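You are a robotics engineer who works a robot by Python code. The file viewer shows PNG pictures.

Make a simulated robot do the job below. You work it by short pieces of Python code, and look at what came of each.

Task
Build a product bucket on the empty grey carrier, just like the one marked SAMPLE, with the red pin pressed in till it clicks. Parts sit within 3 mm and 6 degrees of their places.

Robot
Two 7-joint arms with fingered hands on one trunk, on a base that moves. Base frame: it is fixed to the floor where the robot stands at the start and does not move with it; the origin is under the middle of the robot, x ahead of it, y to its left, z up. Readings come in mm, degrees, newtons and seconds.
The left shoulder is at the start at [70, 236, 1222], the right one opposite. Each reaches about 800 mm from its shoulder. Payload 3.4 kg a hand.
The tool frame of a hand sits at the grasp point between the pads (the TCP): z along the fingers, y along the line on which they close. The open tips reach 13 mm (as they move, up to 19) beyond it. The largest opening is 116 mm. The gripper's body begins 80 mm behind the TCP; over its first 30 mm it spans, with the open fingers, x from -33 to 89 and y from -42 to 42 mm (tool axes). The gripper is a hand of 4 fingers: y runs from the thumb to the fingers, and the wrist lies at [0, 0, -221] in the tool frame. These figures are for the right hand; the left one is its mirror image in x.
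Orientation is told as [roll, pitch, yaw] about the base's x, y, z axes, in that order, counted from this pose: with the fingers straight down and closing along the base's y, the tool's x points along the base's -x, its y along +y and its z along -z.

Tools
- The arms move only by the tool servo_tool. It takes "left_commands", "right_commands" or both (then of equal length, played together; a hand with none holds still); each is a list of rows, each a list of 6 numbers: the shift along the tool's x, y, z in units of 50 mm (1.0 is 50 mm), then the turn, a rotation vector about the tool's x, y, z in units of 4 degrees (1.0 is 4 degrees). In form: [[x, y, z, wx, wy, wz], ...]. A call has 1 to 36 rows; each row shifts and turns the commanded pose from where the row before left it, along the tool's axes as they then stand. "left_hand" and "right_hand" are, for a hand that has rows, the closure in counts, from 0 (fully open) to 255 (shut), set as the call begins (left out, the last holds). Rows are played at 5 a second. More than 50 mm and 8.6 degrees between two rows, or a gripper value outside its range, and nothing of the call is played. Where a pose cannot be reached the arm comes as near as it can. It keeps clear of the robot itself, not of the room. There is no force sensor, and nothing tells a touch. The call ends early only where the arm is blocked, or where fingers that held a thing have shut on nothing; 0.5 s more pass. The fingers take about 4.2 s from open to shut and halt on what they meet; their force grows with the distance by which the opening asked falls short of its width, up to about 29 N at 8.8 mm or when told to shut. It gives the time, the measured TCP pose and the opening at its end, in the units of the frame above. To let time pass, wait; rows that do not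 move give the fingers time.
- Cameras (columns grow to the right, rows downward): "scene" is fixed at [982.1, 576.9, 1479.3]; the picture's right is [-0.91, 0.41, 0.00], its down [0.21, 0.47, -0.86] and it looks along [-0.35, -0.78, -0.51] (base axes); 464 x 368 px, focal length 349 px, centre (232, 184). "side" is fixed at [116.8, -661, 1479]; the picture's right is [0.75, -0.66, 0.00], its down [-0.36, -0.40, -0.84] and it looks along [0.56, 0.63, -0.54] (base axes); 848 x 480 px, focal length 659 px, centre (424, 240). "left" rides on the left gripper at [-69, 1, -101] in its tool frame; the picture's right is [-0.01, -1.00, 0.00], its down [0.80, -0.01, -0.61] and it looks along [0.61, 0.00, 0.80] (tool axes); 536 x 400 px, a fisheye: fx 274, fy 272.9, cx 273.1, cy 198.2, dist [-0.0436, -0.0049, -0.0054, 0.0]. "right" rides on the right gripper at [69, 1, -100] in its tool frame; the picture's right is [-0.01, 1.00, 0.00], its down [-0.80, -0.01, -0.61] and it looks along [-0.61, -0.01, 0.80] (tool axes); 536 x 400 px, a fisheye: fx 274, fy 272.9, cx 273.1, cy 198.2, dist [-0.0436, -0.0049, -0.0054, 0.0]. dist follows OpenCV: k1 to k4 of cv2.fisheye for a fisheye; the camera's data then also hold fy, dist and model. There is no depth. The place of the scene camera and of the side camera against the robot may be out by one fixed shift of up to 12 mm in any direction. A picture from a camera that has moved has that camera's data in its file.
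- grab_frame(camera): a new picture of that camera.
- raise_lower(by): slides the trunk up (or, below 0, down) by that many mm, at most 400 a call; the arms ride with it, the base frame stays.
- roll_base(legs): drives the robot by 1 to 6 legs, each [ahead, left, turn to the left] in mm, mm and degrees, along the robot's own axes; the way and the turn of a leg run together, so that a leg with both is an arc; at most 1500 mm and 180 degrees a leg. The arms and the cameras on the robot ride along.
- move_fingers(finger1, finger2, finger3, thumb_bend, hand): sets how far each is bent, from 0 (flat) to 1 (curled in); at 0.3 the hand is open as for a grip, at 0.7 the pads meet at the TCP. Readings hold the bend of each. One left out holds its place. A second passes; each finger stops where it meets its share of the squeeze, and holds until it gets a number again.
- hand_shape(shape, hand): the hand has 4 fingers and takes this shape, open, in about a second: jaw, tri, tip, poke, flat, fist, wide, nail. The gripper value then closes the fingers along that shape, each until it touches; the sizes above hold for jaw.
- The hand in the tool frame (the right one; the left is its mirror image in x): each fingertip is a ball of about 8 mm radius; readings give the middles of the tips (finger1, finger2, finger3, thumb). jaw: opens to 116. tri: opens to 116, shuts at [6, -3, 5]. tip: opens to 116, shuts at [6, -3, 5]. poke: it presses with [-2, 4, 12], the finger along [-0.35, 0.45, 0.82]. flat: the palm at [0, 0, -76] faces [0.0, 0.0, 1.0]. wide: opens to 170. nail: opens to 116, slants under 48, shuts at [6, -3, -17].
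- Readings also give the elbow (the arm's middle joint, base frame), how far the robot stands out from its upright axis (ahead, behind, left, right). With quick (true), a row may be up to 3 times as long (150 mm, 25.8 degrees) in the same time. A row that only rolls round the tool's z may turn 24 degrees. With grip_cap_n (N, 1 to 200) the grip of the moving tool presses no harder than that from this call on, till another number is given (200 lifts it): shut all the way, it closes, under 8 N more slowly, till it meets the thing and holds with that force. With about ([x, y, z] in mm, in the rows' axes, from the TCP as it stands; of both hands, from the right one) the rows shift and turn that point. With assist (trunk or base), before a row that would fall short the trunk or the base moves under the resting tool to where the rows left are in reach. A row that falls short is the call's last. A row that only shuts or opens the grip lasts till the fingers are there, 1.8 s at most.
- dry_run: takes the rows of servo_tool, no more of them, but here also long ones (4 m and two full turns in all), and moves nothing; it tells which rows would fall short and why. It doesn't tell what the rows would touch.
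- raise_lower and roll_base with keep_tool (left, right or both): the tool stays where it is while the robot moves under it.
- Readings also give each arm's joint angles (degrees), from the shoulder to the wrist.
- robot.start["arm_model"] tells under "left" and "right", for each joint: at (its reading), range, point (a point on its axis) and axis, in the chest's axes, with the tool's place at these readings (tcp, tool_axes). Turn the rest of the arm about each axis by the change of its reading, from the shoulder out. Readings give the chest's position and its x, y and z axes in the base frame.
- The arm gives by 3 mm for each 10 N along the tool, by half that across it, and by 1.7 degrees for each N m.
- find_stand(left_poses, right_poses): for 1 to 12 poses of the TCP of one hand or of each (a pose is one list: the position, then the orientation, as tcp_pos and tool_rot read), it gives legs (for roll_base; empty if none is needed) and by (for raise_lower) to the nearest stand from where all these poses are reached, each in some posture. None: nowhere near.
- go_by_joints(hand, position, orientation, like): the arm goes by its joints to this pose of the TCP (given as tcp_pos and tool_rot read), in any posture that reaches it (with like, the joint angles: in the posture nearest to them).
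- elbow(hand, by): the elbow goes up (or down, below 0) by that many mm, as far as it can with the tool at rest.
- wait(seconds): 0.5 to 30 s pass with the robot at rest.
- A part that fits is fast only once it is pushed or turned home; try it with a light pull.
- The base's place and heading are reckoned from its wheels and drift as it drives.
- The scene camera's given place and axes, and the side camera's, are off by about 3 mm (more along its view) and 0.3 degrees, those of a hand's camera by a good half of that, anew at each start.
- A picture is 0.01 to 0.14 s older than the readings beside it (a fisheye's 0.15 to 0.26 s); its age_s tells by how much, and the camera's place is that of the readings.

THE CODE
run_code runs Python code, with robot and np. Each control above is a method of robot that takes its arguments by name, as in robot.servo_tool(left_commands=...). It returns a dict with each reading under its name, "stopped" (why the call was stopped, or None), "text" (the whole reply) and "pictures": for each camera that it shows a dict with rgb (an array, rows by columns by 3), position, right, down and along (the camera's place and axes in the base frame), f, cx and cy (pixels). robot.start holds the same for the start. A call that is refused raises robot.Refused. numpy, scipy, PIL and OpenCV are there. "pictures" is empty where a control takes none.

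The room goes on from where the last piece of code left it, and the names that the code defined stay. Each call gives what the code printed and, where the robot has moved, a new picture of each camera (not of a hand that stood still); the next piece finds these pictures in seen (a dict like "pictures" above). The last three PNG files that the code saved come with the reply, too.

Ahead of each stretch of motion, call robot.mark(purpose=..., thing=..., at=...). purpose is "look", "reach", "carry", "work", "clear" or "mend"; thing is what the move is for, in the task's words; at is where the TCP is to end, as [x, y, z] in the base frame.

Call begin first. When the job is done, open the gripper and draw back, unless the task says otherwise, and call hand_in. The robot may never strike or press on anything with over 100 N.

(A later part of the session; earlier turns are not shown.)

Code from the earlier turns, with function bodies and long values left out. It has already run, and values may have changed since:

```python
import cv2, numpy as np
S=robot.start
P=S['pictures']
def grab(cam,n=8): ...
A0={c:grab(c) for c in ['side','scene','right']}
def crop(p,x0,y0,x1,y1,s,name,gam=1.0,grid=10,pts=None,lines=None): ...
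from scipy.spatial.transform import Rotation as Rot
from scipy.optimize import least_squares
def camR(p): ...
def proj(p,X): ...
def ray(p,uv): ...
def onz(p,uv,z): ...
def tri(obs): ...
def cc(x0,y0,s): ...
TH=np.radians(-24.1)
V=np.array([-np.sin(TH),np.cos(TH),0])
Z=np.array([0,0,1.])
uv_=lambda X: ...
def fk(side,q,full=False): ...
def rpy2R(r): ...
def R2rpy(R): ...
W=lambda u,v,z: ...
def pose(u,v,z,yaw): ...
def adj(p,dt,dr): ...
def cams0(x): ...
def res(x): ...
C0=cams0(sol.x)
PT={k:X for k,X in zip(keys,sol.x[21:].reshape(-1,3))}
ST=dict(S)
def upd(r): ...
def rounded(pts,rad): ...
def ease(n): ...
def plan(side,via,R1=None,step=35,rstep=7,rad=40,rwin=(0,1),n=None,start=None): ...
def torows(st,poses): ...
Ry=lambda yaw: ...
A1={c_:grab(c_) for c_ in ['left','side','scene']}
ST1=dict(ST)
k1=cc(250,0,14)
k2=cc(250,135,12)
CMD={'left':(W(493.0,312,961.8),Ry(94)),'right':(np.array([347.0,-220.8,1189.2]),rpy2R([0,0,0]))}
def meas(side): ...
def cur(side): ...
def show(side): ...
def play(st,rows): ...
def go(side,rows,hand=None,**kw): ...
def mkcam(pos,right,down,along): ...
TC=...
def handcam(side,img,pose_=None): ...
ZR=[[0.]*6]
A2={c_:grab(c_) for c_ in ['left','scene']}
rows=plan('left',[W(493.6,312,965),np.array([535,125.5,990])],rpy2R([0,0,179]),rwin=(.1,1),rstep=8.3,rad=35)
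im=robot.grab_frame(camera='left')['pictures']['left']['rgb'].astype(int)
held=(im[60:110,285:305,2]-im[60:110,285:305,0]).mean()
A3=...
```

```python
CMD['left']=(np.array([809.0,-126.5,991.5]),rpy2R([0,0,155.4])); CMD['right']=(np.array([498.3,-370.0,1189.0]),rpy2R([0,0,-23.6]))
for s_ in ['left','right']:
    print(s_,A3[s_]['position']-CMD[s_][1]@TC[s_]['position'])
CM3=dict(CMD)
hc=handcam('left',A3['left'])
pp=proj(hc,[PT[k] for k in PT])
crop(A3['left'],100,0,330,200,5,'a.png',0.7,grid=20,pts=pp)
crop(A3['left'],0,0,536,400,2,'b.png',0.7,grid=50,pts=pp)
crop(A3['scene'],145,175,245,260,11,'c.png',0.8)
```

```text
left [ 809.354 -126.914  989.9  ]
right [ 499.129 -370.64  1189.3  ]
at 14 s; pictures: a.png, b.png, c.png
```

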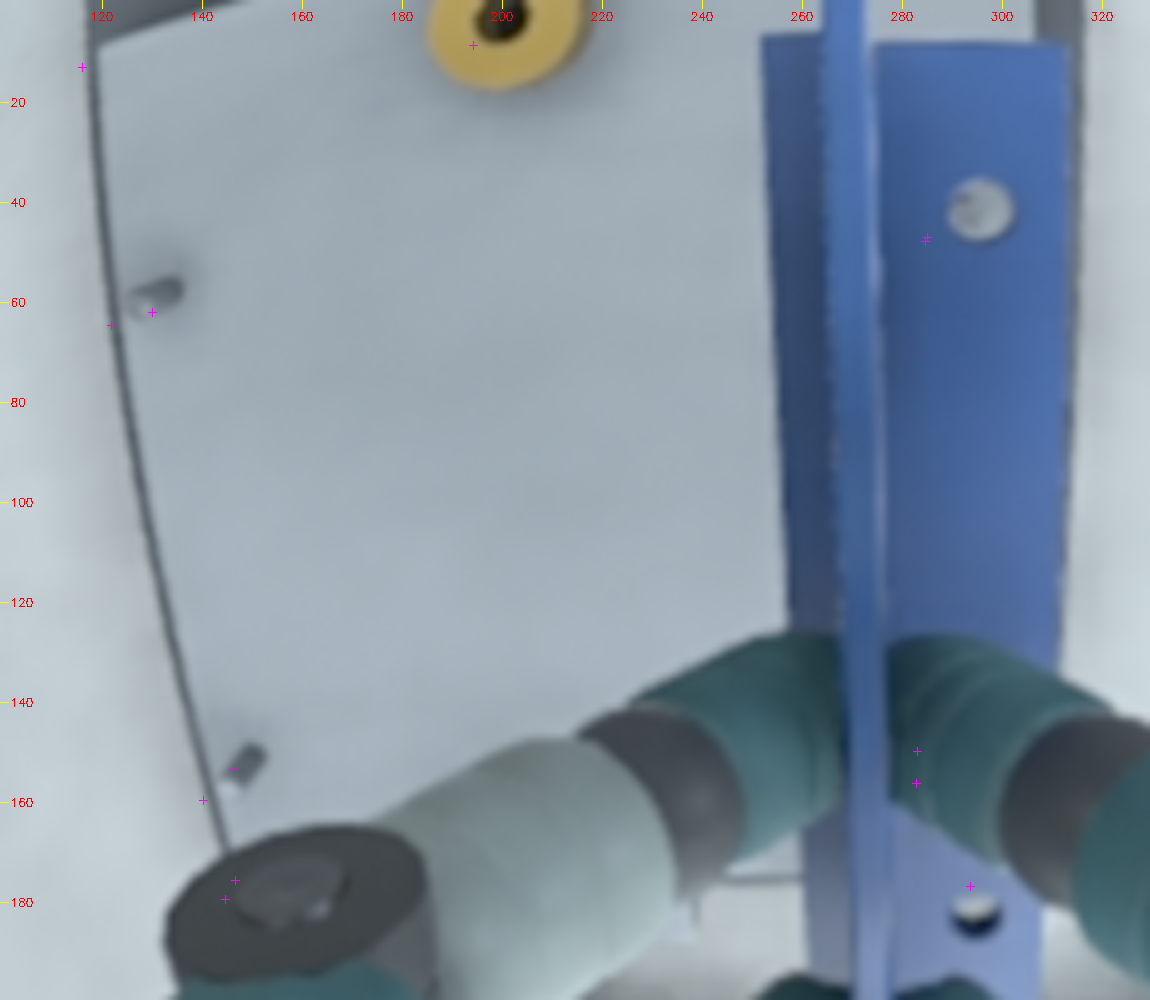

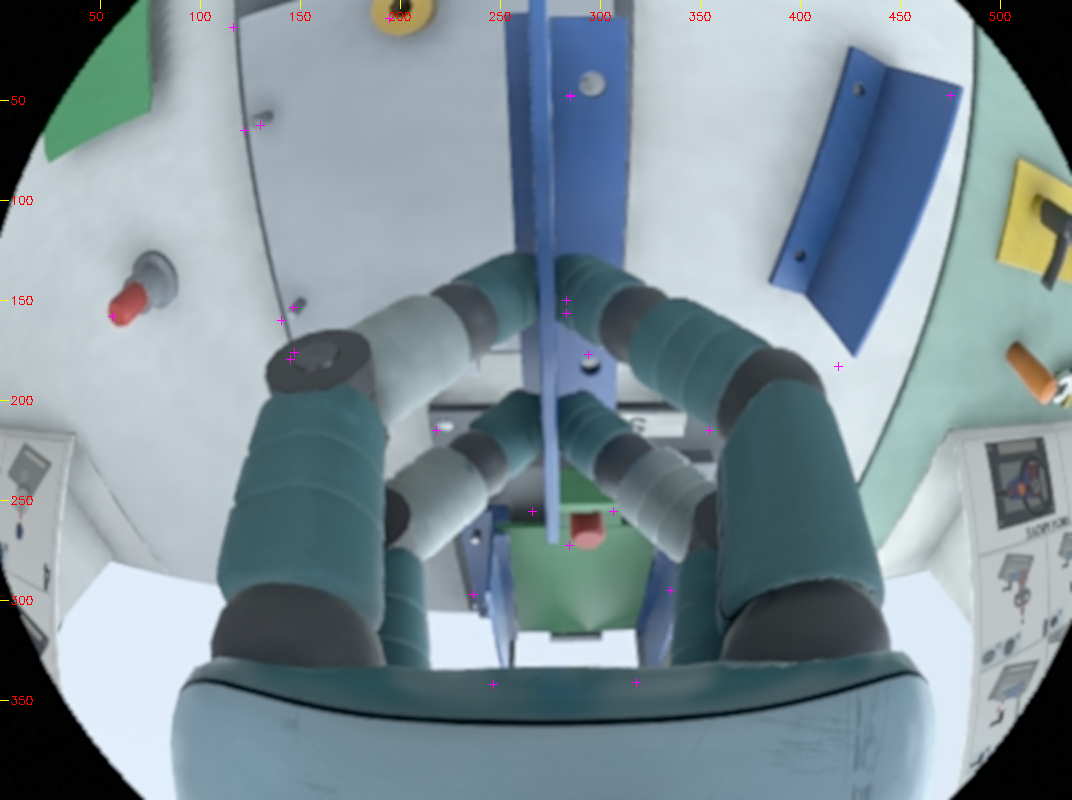

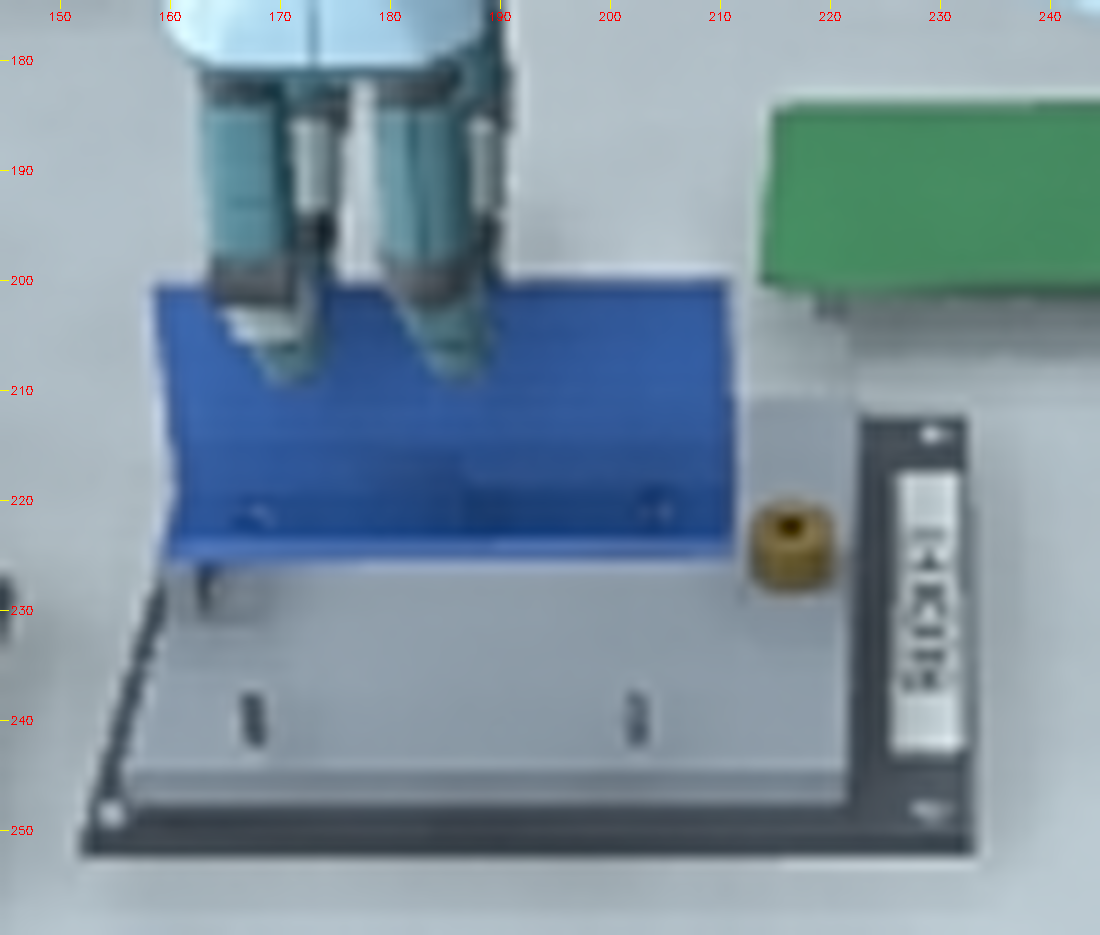

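```python
from scipy.ndimage import map_coordinates, gaussian_filter
# regularised carrier points
UC,VC,ZC=784.6,158.9,880.0
CAR={'dFL':W(UC-45,VC+64,893.6),'dFR':W(UC-45,VC-64,893.6),'dBL':W(UC+45,VC+64,893.6),'dBR':W(UC+45,VC-64,893.6),
     'bFL':W(UC-45,VC+64,ZC),'bFR':W(UC-45,VC-64,ZC),'bBL':W(UC+45,VC+64,ZC),'bBR':W(UC+45,VC-64,ZC),'bush':W(704.9,VC,894.2)}
MP={**PT,**CAR}
def dpose(ps,x): return ps[0]+x[:3],Rot.from_rotvec(np.radians(x[3:6])).as_matrix()@ps[1]
def fit_tool(side,img,obs,prior,sp=(8,8,1.5,.25,.25,1.)):
    def res(x):
        c_=handcam(side,img,dpose(prior,x))
        return np.concatenate([x/np.array(sp)]+[(proj(c_,MP[k] if isinstance(k,str) else k)[0]-uv)/s for k,uv,s in obs])
    so=least_squares(res,np.zeros(6),loss='soft_l1'); ps=dpose(prior,so.x)
    print('dx',so.x,'tool',uv_(ps[0]),R2rpy(ps[1]),'\n res',np.round(so.fun[6:],1)); return ps
k1=cc(100,0,5); k2=cc(0,0,2)
o3=[('bush',k1(502,19),.5),('dFR',k1(140,303),.8),('bFR',k1(172,289),.6),('dBR',k1(230,787),.6),('bBR',k1(255,753),.6),('cFR',k1(98,47),1.2),('dFL',k1(975,208),1.5),
 ('pin',k2(121,312),1),('A_topF',k2(963,87),1.5),('A_topB',k2(855,358),1.5),('S_pin',k2(587,537),1),('S_sFR',k2(446,427),1)]
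TP3=fit_tool('left',A3['left'],o3,CM3['left'])
for nm,q,z in [('holeN',k1(981,210),47),('holeF',k1(975,916),47),('flN',k1(1067,43),47),('lipN',k1(761,36),26.5),('topF',k2(553,544),-9.5),('topMid',k1(846,20),-9.5)]:
    print(nm,onz(TC['left'],q,z))
crop(A3['left'],245,0,325,60,14,'a.png',0.7)
crop(A3['left'],245,155,325,285,8,'b.png',0.7)
crop(A3['left'],210,190,370,335,7,'c.png',0.7)
```

```text
dx [ 1.391 -7.036 -0.811 -0.093 -0.046 -0.618] tool [794.279 209.011 990.689] [  0.065   0.081 154.782] 
 res [ 0.2 -0.2 -1.2  0.1  0.3 -0.1  0.2  0.4  0.9 -0.1  0.8 -0.4 -1.2  0.8 -1.8  0.3 -0.6 -0.3 -0.3 -0.5 -1.2  1.6  0.8 -0.8]
holeN [-59.092 -10.994  47.   ]
holeF [ 31.138 -14.168  47.   ]
flN [-79.162 -19.412  47.   ]
lipN [-77.661  10.373  26.5  ]
topF [51.765 -2.023 -9.5  ]
topMid [-76.3     2.379  -9.5  ]
at 14 s; pictures: a.png, b.png, c.png
```

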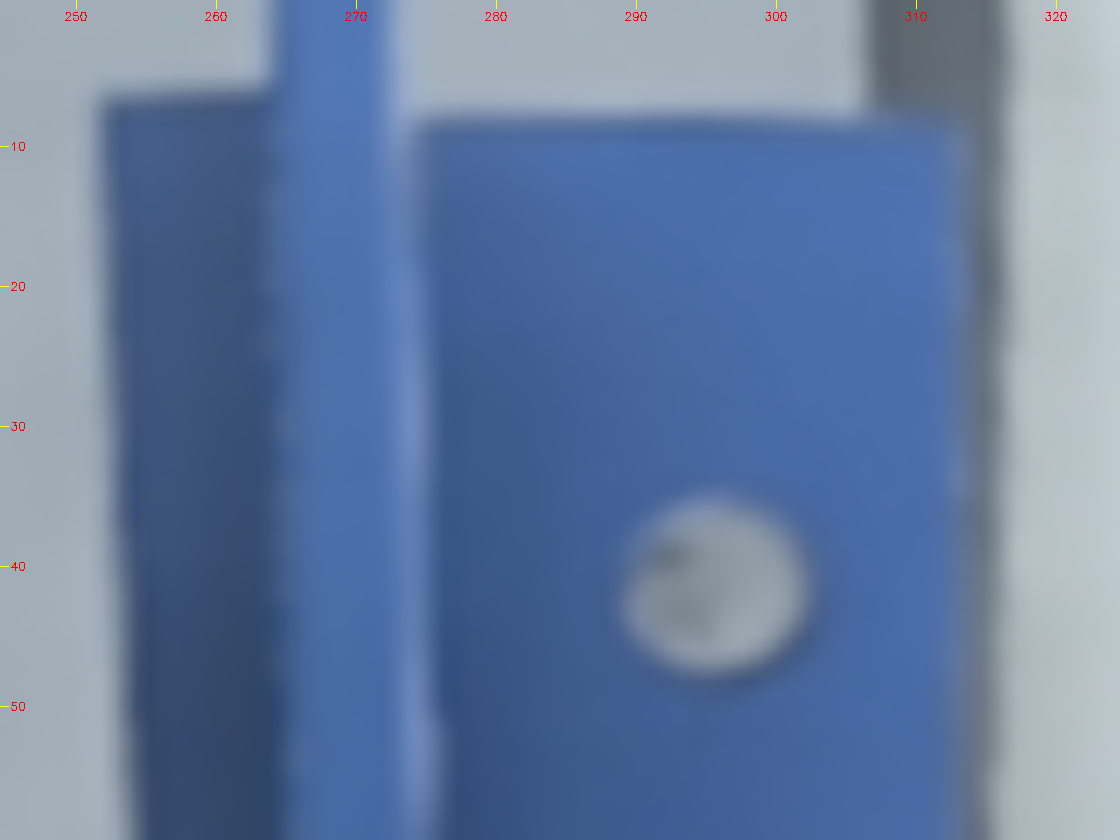

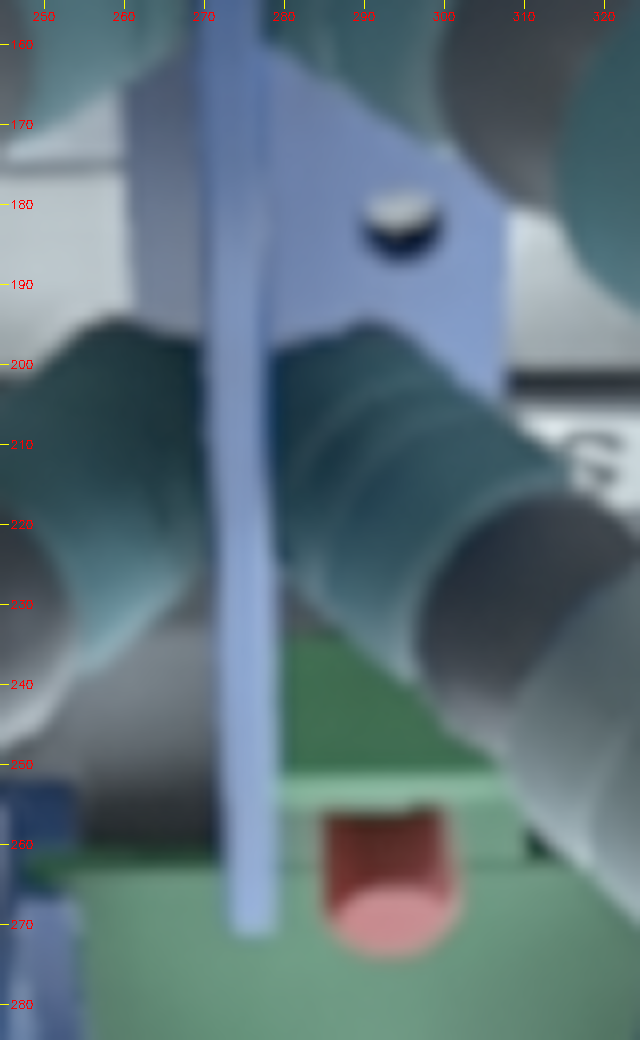

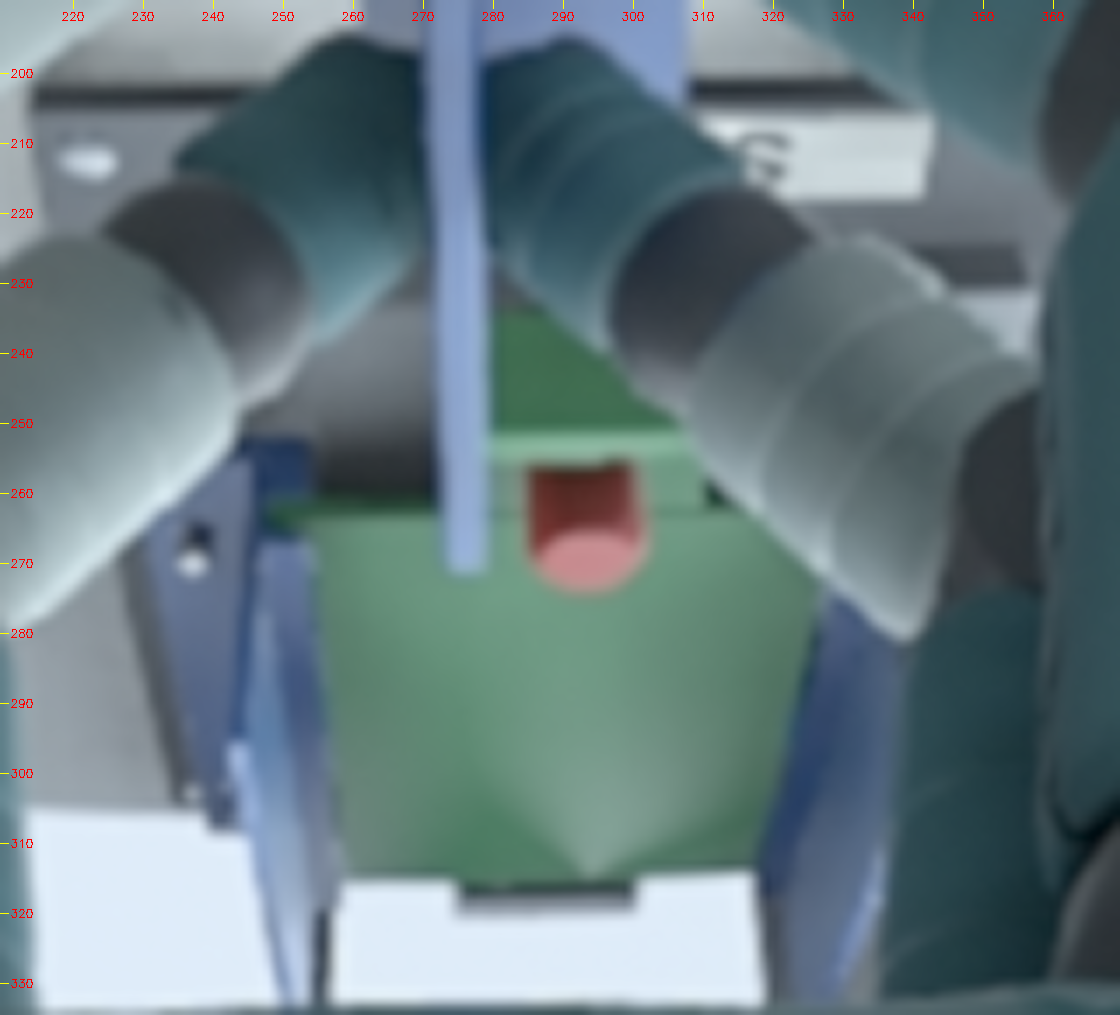

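```python
def edge(cam,A,B,n=25,rng=3.5,ch=None,pol=0):
    """sub-pixel edge points near the projection of the 3D segment A-B"""
    img=cam['f32']; out=[]
    for t in np.linspace(0,1,n):
        X=A+(B-A)*t; p0,p1=proj(cam,[X,X+(B-A)*1e-3]); d=(p1-p0)/np.linalg.norm(p1-p0); nn=np.array([d[1],-d[0]])
        s=np.arange(-rng-1,rng+1.01,.25); prof=0
        for o in (-1,0,1):
            q=p0+o*d+s[:,None]*nn
            prof=prof+np.stack([map_coordinates(img[:,:,k],[q[:,1],q[:,0]],order=1,mode='nearest') for k in range(3)],1)/3
        gr=gaussian_filter(prof,(2.5,0),order=(1,0),mode='nearest')
        gm=np.linalg.norm(gr,axis=1) if ch is None else (np.abs(gr@np.array(ch)) if pol==0 else pol*(gr@np.array(ch)))
        i=4+np.argmax(gm[4:-4]); a_,b_,c_=gm[i-1:i+2]; den=a_-2*b_+c_
        out.append(p0+nn*(s[i]+(.125*(a_-c_)/den if den<0 else 0)))
    return np.array(out)
def line_u(cam,u0,u1,v,z,name='',**kw):
    e=edge(cam,W(u0,v,z),W(u1,v,z),**kw); Q=np.array([uv_(onz(cam,q,z)) for q in e])
    so=least_squares(lambda x:x[0]+x[1]*(Q[:,0]-UC)-Q[:,1],[v,0],loss='soft_l1',f_scale=.1)
    print(name,'v-VC at mid %.2f  angle %.2f  rms %.2f'%(so.x[0]+so.x[1]*((u0+u1)/2-UC)-VC,np.degrees(so.x[1]),np.std(so.fun))); return e
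def line_v(cam,v0,v1,u,z,name='',**kw):
    e=edge(cam,W(u,v0,z),W(u,v1,z),**kw); Q=np.array([uv_(onz(cam,q,z)) for q in e])
    so=least_squares(lambda x:x[0]-x[1]*(Q[:,1]-(v0+v1)/2)-Q[:,0],[u,0],loss='soft_l1',f_scale=.1)
    print(name,'u at mid %.2f  angle %.2f  rms %.2f'%(so.x[0],np.degrees(so.x[1]),np.std(so.fun))); return e
hc=handcam('left',A3['left'],TP3)
line_u(hc,712,805,VC+85,867.5,'base left',ch=[1,0,0],rng=2)
line_u(hc,700,835,VC-75,880,'plate right',ch=[1,1,1],pol=1,rng=2)
line_u(hc,700,835,VC-85,867.5,'base right',ch=[1,1,1],pol=-1,rng=2)
hN=onz(TC['left'],cc(245,0,14)(714,587),47); hF=onz(TC['left'],cc(245,155,8)(402,226),47)
print(hN,hF,np.linalg.norm(hN-hF))
wN,wF=[uv_(TP3[0]+TP3[1]@h) for h in (hN,hF)]; print(wN,wF,np.degrees(np.arctan2(*(wF-wN)[1::-1])))
line_u(hc,720,800,wN[1]+9.3,wN[2],'flange',ch=[-1,0,1],rng=2)
line_u(hc,720,785,wN[1]-21,wN[2]+20,'lip',rng=2)
for nm in ['side','scene']:
    c_=dict(C0[nm]); 
    line_u(c_,700,850,VC-75,880,nm+' plate right',rng=1.5); line_u(c_,700,850,VC+75,880,nm+' plate left',rng=1.5)
```

```text
base left v-VC at mid 84.21  angle -0.16  rms 0.08
plate right v-VC at mid -75.21  angle -0.10  rms 0.05
base right v-VC at mid -85.66  angle -0.21  rms 0.05
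[-59.163 -10.854  47.   ] [ 31.146 -14.308  47.   ] 90.37530001020575
[735.405 220.963 943.593] [825.764 222.654 943.717] 1.0721800801063874
flange v-VC at mid 71.74  angle 0.88  rms 0.44
lip v-VC at mid 41.57  angle 0.71  rms 0.35
side plate right v-VC at mid -74.16  angle -0.20  rms 0.13
side plate left v-VC at mid 74.35  angle -0.25  rms 1.60
scene plate right v-VC at mid -75.50  angle -0.28  rms 2.31
scene plate left v-VC at mid 75.18  angle -0.41  rms 0.03
at 14 s; pictures: none, as the robot has not moved
```

```python
Rz=lambda a:Rot.from_euler('z',a,degrees=True).as_matrix()
CMD['left']=TP3
hM=(hN+hF)/2
R1=Rz(-1.1)@TP3[1]; T1=W(UC,VC+63.8,893.6+3+5)-R1@hM
go('left',plan('left',[T1+Z*12,T1],R1,step=15,rwin=(0,.8)))
A4={c_:grab(c_) for c_ in ['left','side','scene']}; CM4=dict(CMD)
hc=handcam('left',A4['left']); pp=proj(hc,[MP[k] for k in MP])
crop(A4['left'],80,0,340,210,5,'a.png',0.7,grid=20,pts=pp)
crop(A4['left'],275,20,335,65,18,'b.png',0.8,grid=5)
crop(A4['left'],275,160,335,205,18,'c.png',0.8,grid=5)
print(proj(hc,[MP['dFL'],MP['dBL']]))
```

```text
left t 15.7 None meas [793.514 216.377 950.5  ] [-0.2, 0.0, 154.1] cmd [798.047 209.642 948.634] [  0.065   0.081 153.682] w 0.0 
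   q [86.6, 29.1, -93.8, 80.1, -92.2, 84.2, 138.9] tips [[-19.9, 6.1, 4.5], [19.5, 4.8, 4.2], [18.4, -7.4, 3.9], [-19.0, -5.8, 4.2]] chest [270.8, -30.1, 1222.2]
[[294.751  40.838]
 [294.376 175.924]]
at 16 s; pictures: scene, left, side, a.png, b.png, c.png
```

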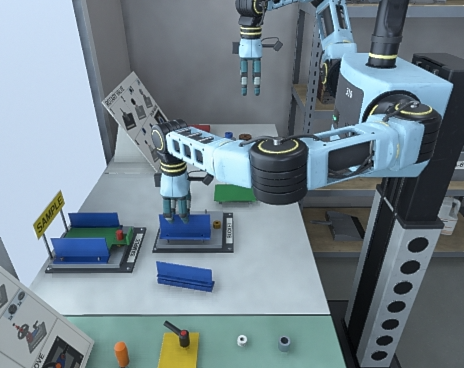

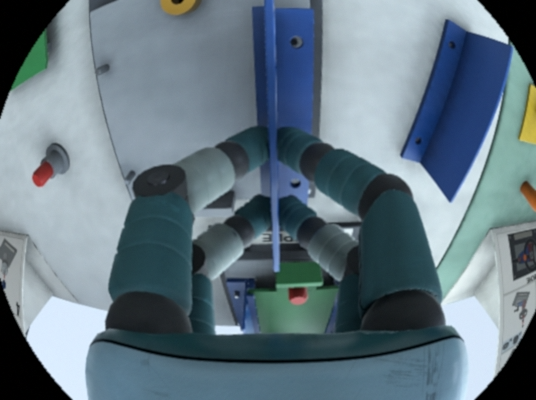

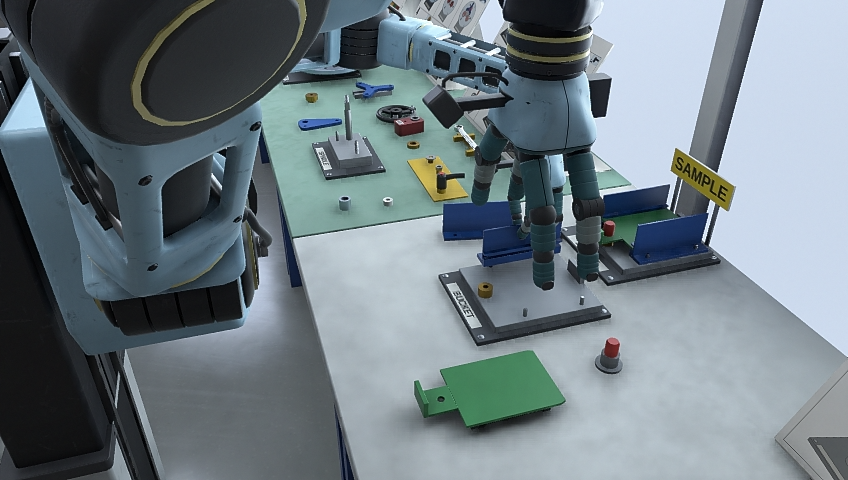

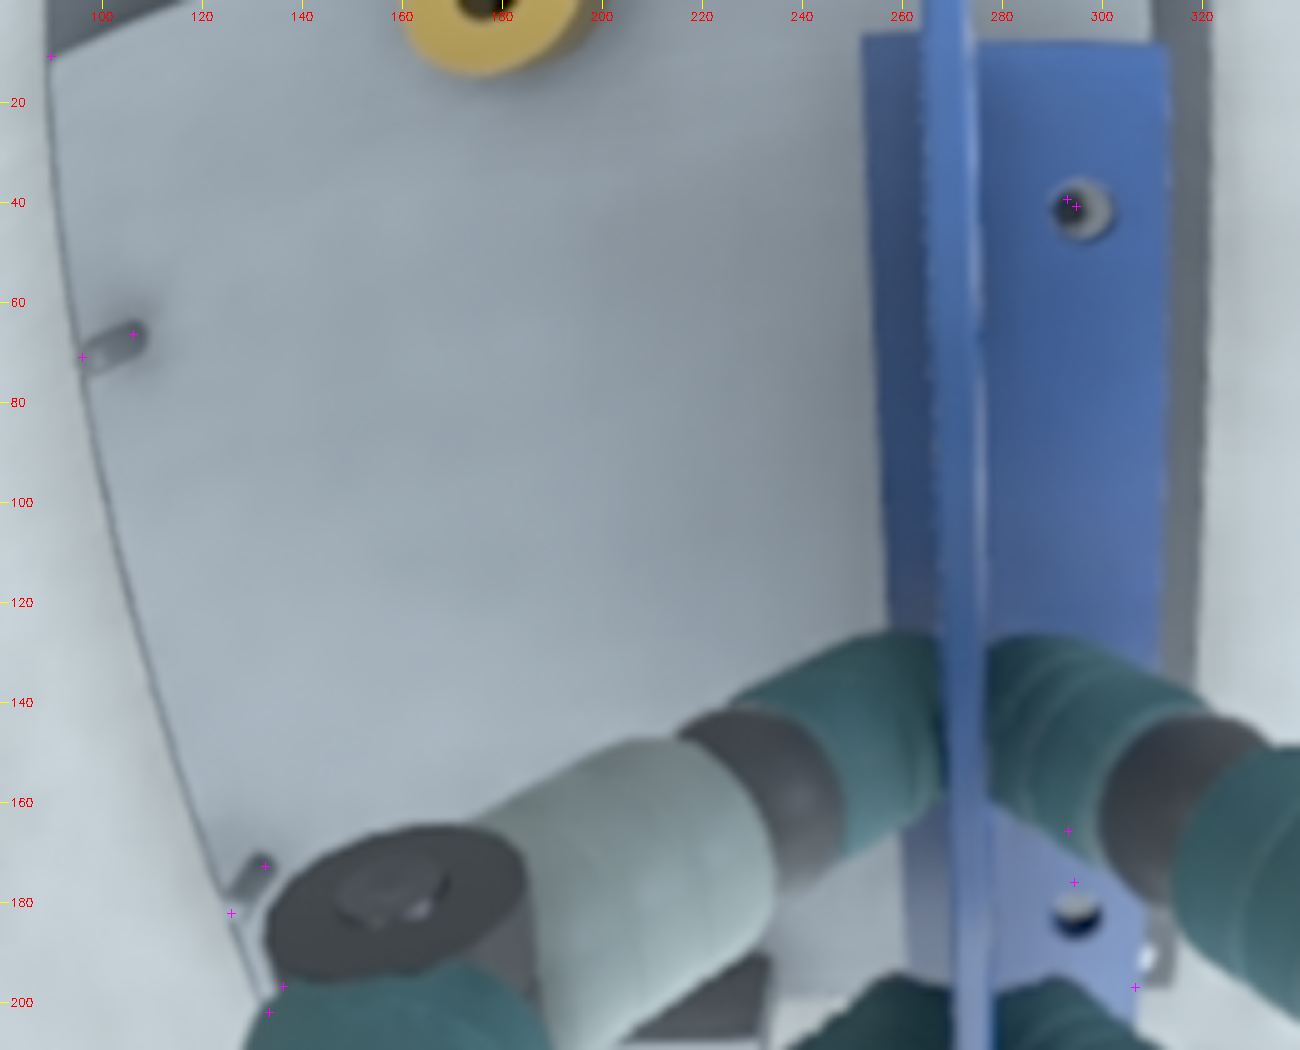

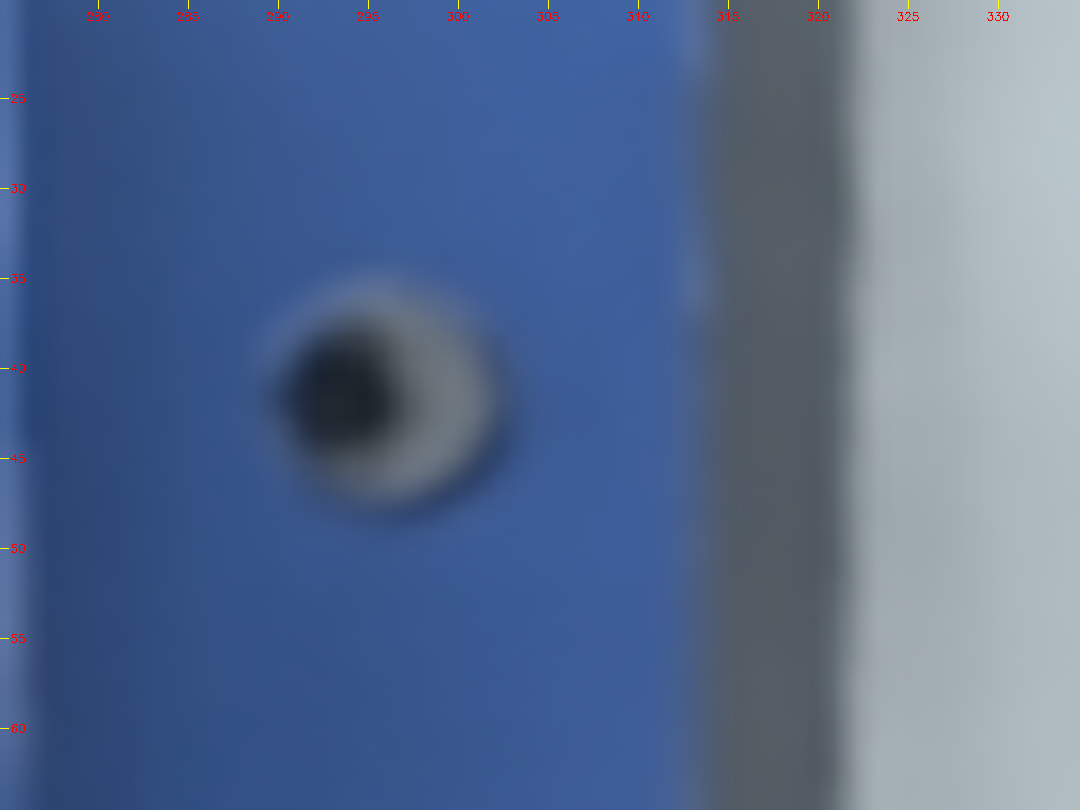

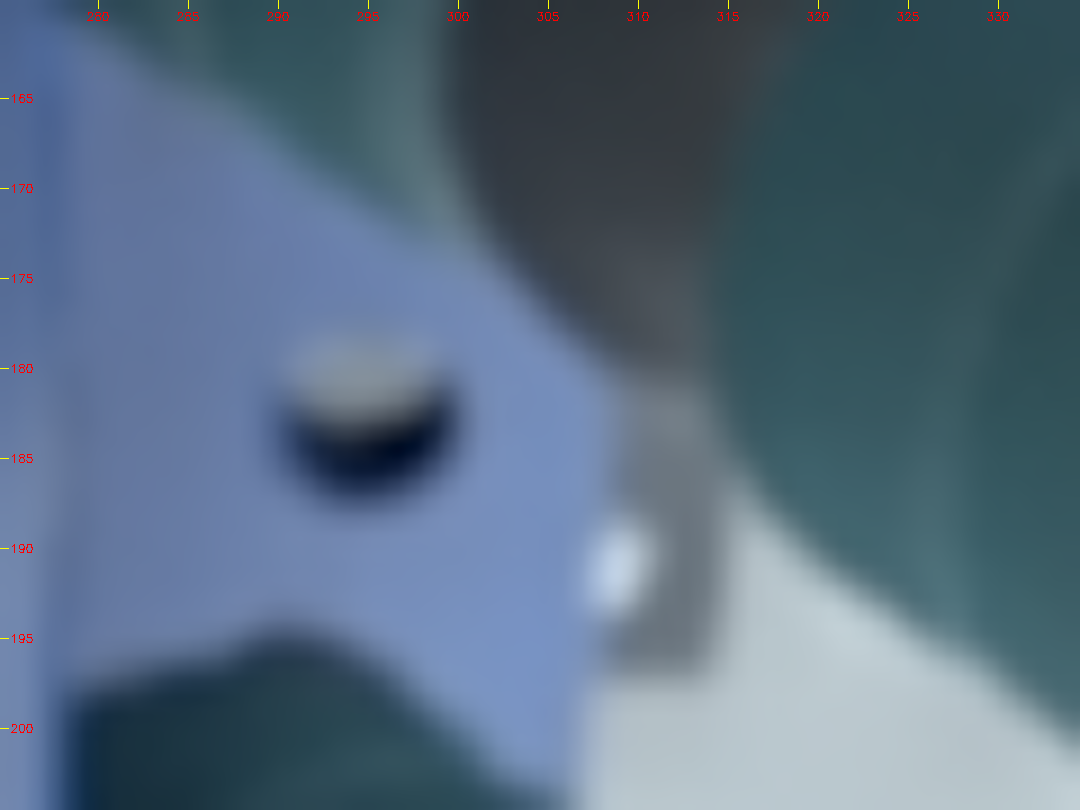

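```python
hc=handcam('left',A4['left'])
line_u(hc,720,805,VC+85,867.5,'base left',ch=[1,0,0],rng=2.5,pol=1)
line_u(hc,720,805,VC+85,867.5,'base left',ch=[1,0,0],rng=2.5,pol=-1)
line_u(hc,855,862,VC+84.5,867.5,'base left far',ch=[1,0,0],rng=2,n=5)
line_u(hc,700,815,VC-75,880,'plate right',ch=[1,1,1],pol=1,rng=2)
k1=cc(275,20,18); k2=cc(275,160,18)
hN=onz(TC['left'],k1(386,400),47); hF=onz(TC['left'],k2(368,417),47)
wN,wF=[uv_(CMD['left'][0]+CMD['left'][1]@h) for h in (hN,hF)]; print(wN,wF,np.degrees(np.arctan2(*(wF-wN)[1::-1])))
print('dowel',uv_(onz(hc,k1(340,392),893.6)))
line_u(hc,724,800,wN[1]+9.3,wN[2],'flange',ch=[-1,0,1],rng=2)
line_u(hc,724,785,wN[1]-21,wN[2]+20,'lip',rng=2)
```

```text
base left v-VC at mid 83.54  angle -0.18  rms 0.07
base left v-VC at mid 86.05  angle 0.28  rms 3.24
base left far v-VC at mid 83.32  angle -1.03  rms 0.88
plate right v-VC at mid -73.82  angle -0.06  rms 0.16
[739.574 222.948 901.538] [829.696 222.781 901.662] -0.10621443973865645
dowel [739.888 222.162 893.6  ]
flange v-VC at mid 73.14  angle -0.10  rms 0.32
lip v-VC at mid 43.05  angle -0.26  rms 0.20
at 16 s; pictures: none, as the robot has not moved
```

```python
T=CMD['left'][0]+W(.3,-.8,0)
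go('left',plan('left',[T-Z*1.5,T-Z*9],step=3.5,rad=1))
A5={c_:grab(c_) for c_ in ['left']}
crop(A5['left'],240,0,340,290,4,'a.png',0.7,grid=20)
crop(A5['left'],275,20,335,65,12,'b.png',0.8,grid=5)
crop(A5['left'],275,160,335,205,12,'c.png',0.8,grid=5)
```

```text
left t 17.0 None meas [793.07  215.411 940.2  ] [-0.2, 0.0, 154.1] cmd [798.347 208.842 939.634] [  0.065   0.081 153.682] w 0.0 
   q [85.7, 28.7, -94.2, 79.5, -92.8, 83.3, 138.8] tips [[-19.9, 6.1, 4.5], [19.5, 4.8, 4.2], [18.4, -7.4, 3.9], [-19.0, -5.8, 4.2]] chest [270.8, -30.0, 1222.2]
at 17 s; pictures: scene, left, side, a.png, b.png, c.png
```

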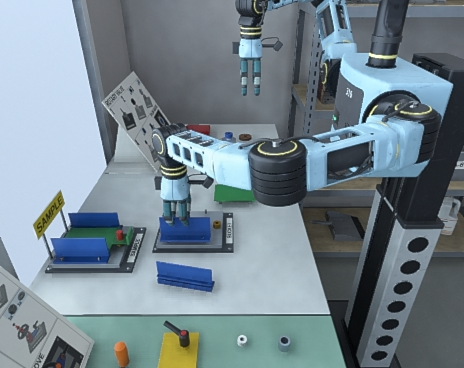

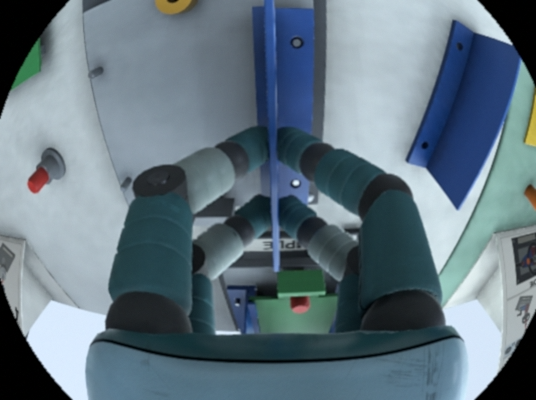

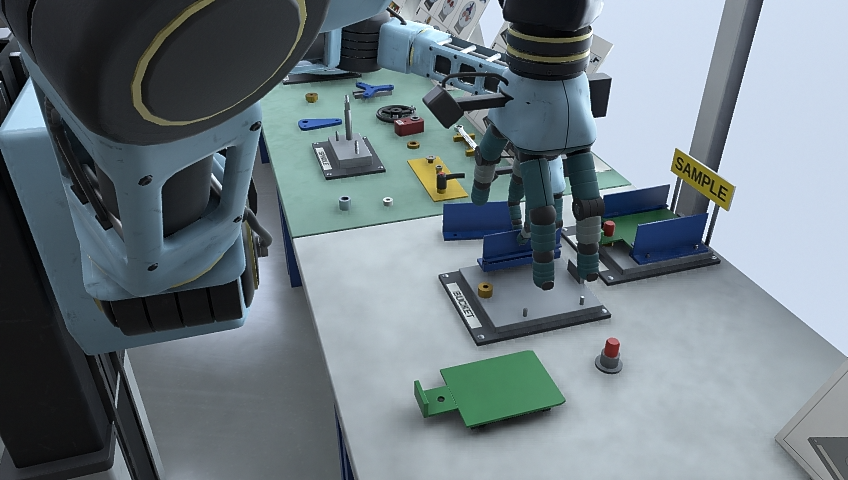

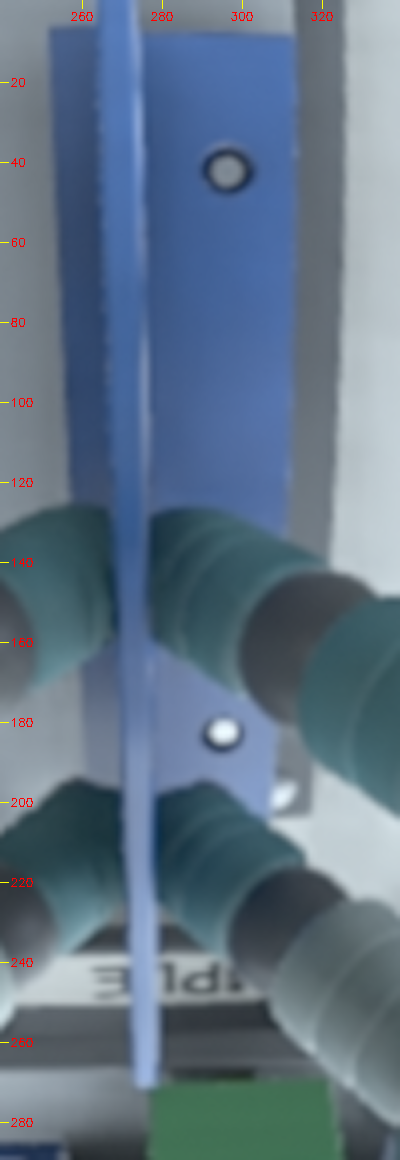

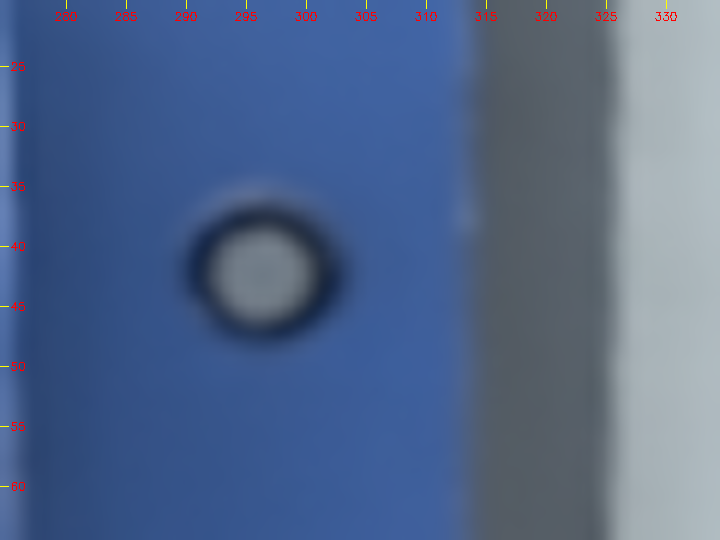

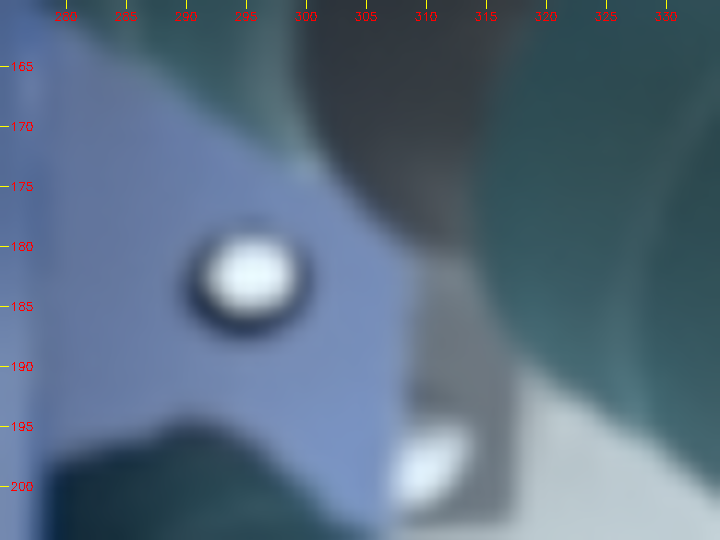

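```python
T=CMD['left'][0]
go('left',plan('left',[T-Z*9],step=4.5))
A6={c_:grab(c_) for c_ in ['left','scene']}; CM6=dict(CMD)
crop(A6['left'],240,0,340,290,4,'a.png',0.7,grid=20)
crop(A6['scene'],40,200,240,280,6,'b.png',0.8)
crop(A6['left'],395,10,536,230,5,'c.png',0.7)
```

```text
left t 17.8 None meas [792.661 216.324 933.6  ] [-0.2, 0.0, 154.1] cmd [798.347 208.842 930.634] [  0.065   0.081 153.682] w 0.0 
   q [85.0, 28.5, -94.5, 79.1, -93.3, 82.5, 138.7] tips [[-19.9, 6.1, 4.5], [19.5, 4.8, 4.2], [18.4, -7.4, 3.9], [-19.0, -5.8, 4.2]] chest [270.8, -30.0, 1222.2]
at 18 s; pictures: scene, left, side, a.png, b.png, c.png
```

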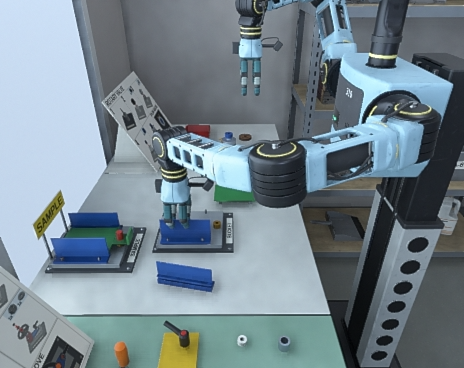

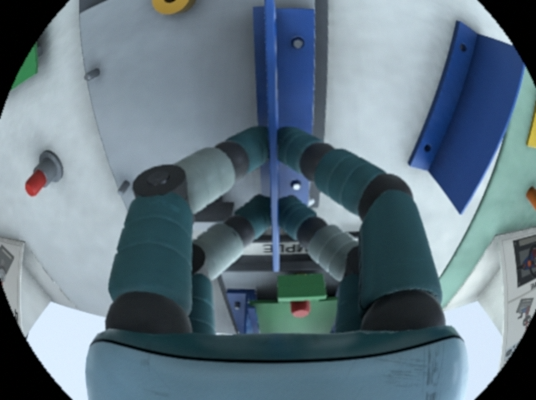

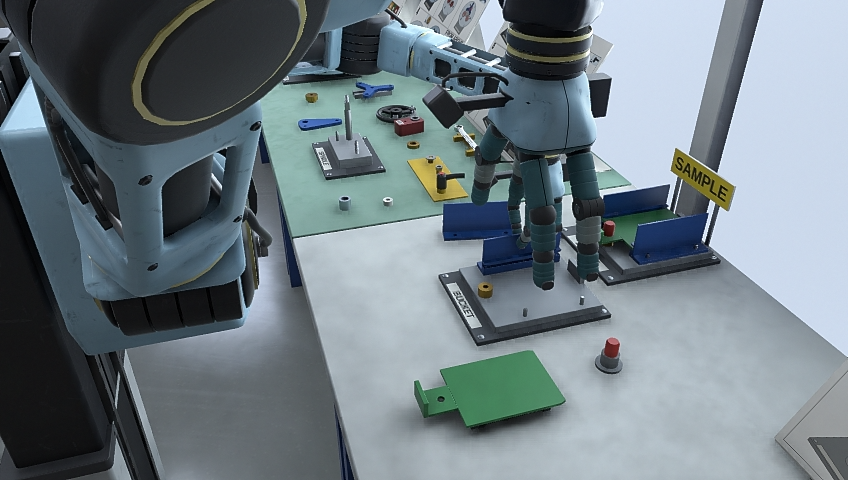

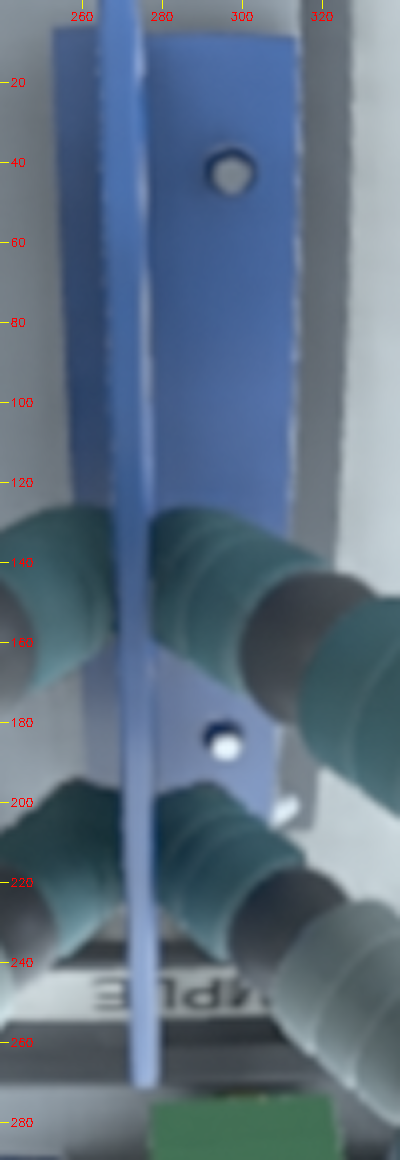

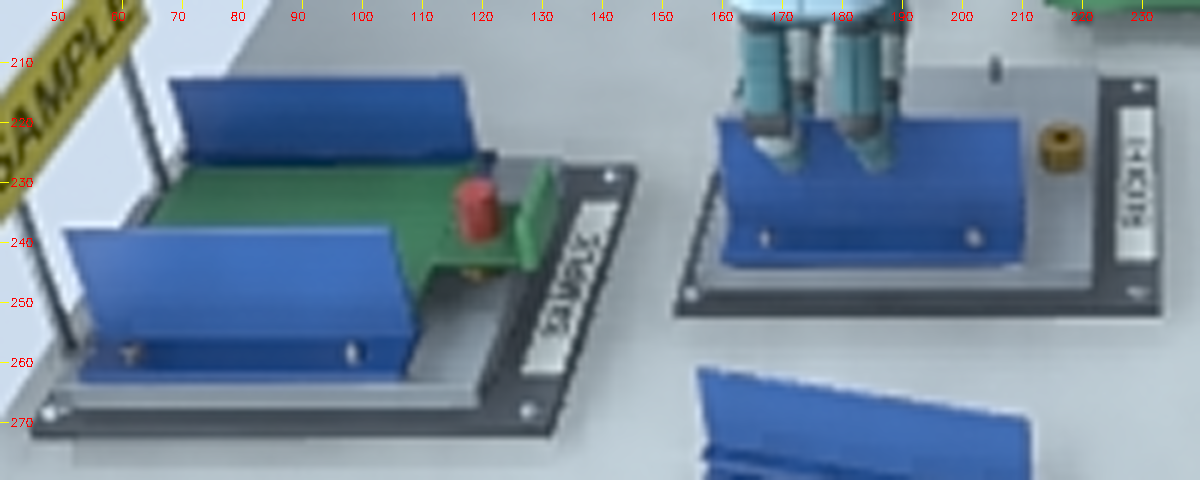

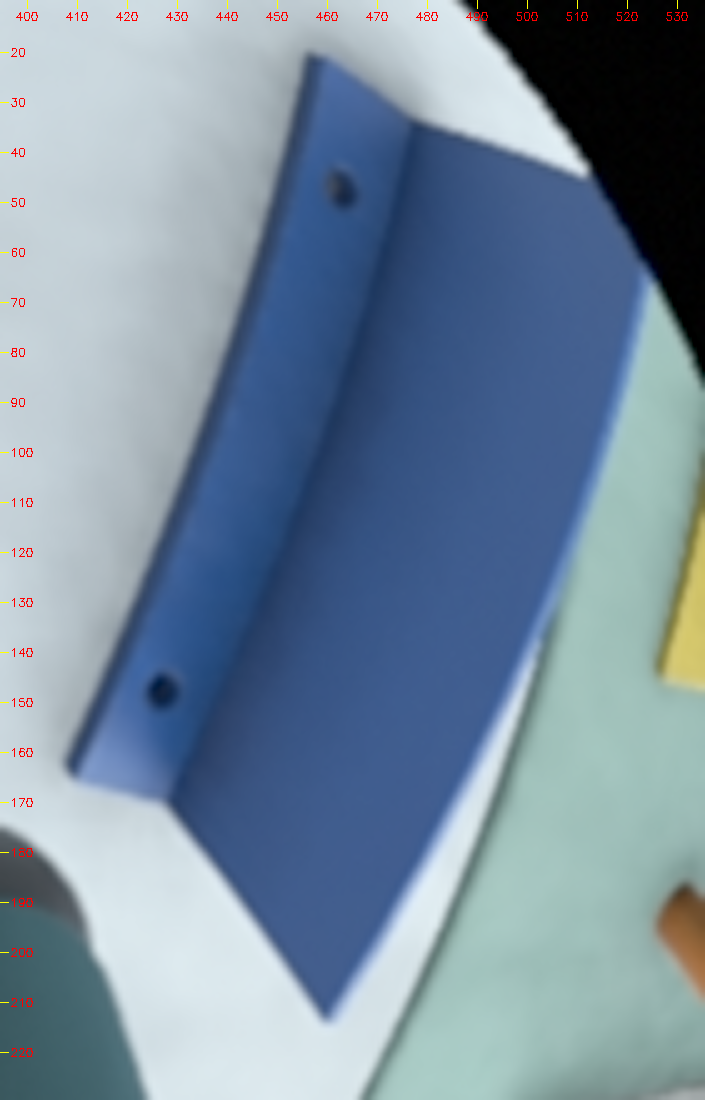

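```python
A6['side']=grab('side')
def fixed(nm,A): q=dict(C0[nm]); q['rgb']=A[nm]['rgb']; q['f32']=A[nm]['f32']; return q
def wall_lines(uc,vc,sgn,z0=880.):
    L=[]; v=vc+sgn*51.5
    L.append([W(uc-65,v,z0+62),W(uc+65,v,z0+62)])
    for e in(-65,65): L.append([W(uc+e,v,z0+62),W(uc+e,v,z0+4),W(uc+e,v+sgn*21.5,z0+4),W(uc+e,v+sgn*21.5,z0),W(uc+e,v-sgn*8.5,z0),W(uc+e,v-sgn*8.5,z0+14)])
    L.append([W(uc-65,v+sgn*21.5,z0),W(uc+65,v+sgn*21.5,z0)]); return L
def topline(A,u0,u1,v,z,u0s=None,u1s=None):
    out=[]
    for nm,(a_,b_),vv in [('scene',(u0,u1),v-1.5),('side',(u0s or u0,u1s or u1),v+1.5)]:
        c_=fixed(nm,A); e=edge(c_,W(a_,vv,z),W(b_,vv,z),ch=[-1,0,1],rng=2); zs=[]
        for q in e:
            o,d=ray(c_,q); t=(vv-o@V)/(d@V); zs.append((o+t*d)[2])
        out.append(np.round([np.mean(zs[:8]),np.mean(zs),np.mean(zs[-8:])],2))
    return out
print('built L front',topline(A6,724,760,VC+51.5,942),'back',topline(A6,835,846,VC+51.5,942))
print('sample L',topline(A0,970,1088,279.5,942)); print('sample R',topline(A0,970,1088,176.6,942))
sd=fixed('side',A6); sc=fixed('scene',A6)
LL=wall_lines(UC,VC,1)+wall_lines(1029.4,228.1,1)+wall_lines(1029.4,228.1,-1)
crop(sd,465,220,565,300,10,'a.png',0.7,lines=[proj(sd,L) for L in LL])
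crop(sd,465,220,565,300,10,'b.png',0.7)
crop(sc,40,200,240,280,7,'c.png',0.8,lines=[proj(sc,L) for L in LL])
```

```text
built L front [array([941.59, 941.86, 942.31]), array([946.03, 944.3 , 942.35])] back [array([935.21, 939.63, 942.75]), array([945.05, 944.56, 944.47])]
sample L [array([941.84, 941.21, 940.38]), array([941.87, 942.16, 942.07])]
sample R [array([940.12, 940.04, 939.81]), array([943.09, 942.73, 942.54])]
at 18 s; pictures: a.png, b.png, c.png
```

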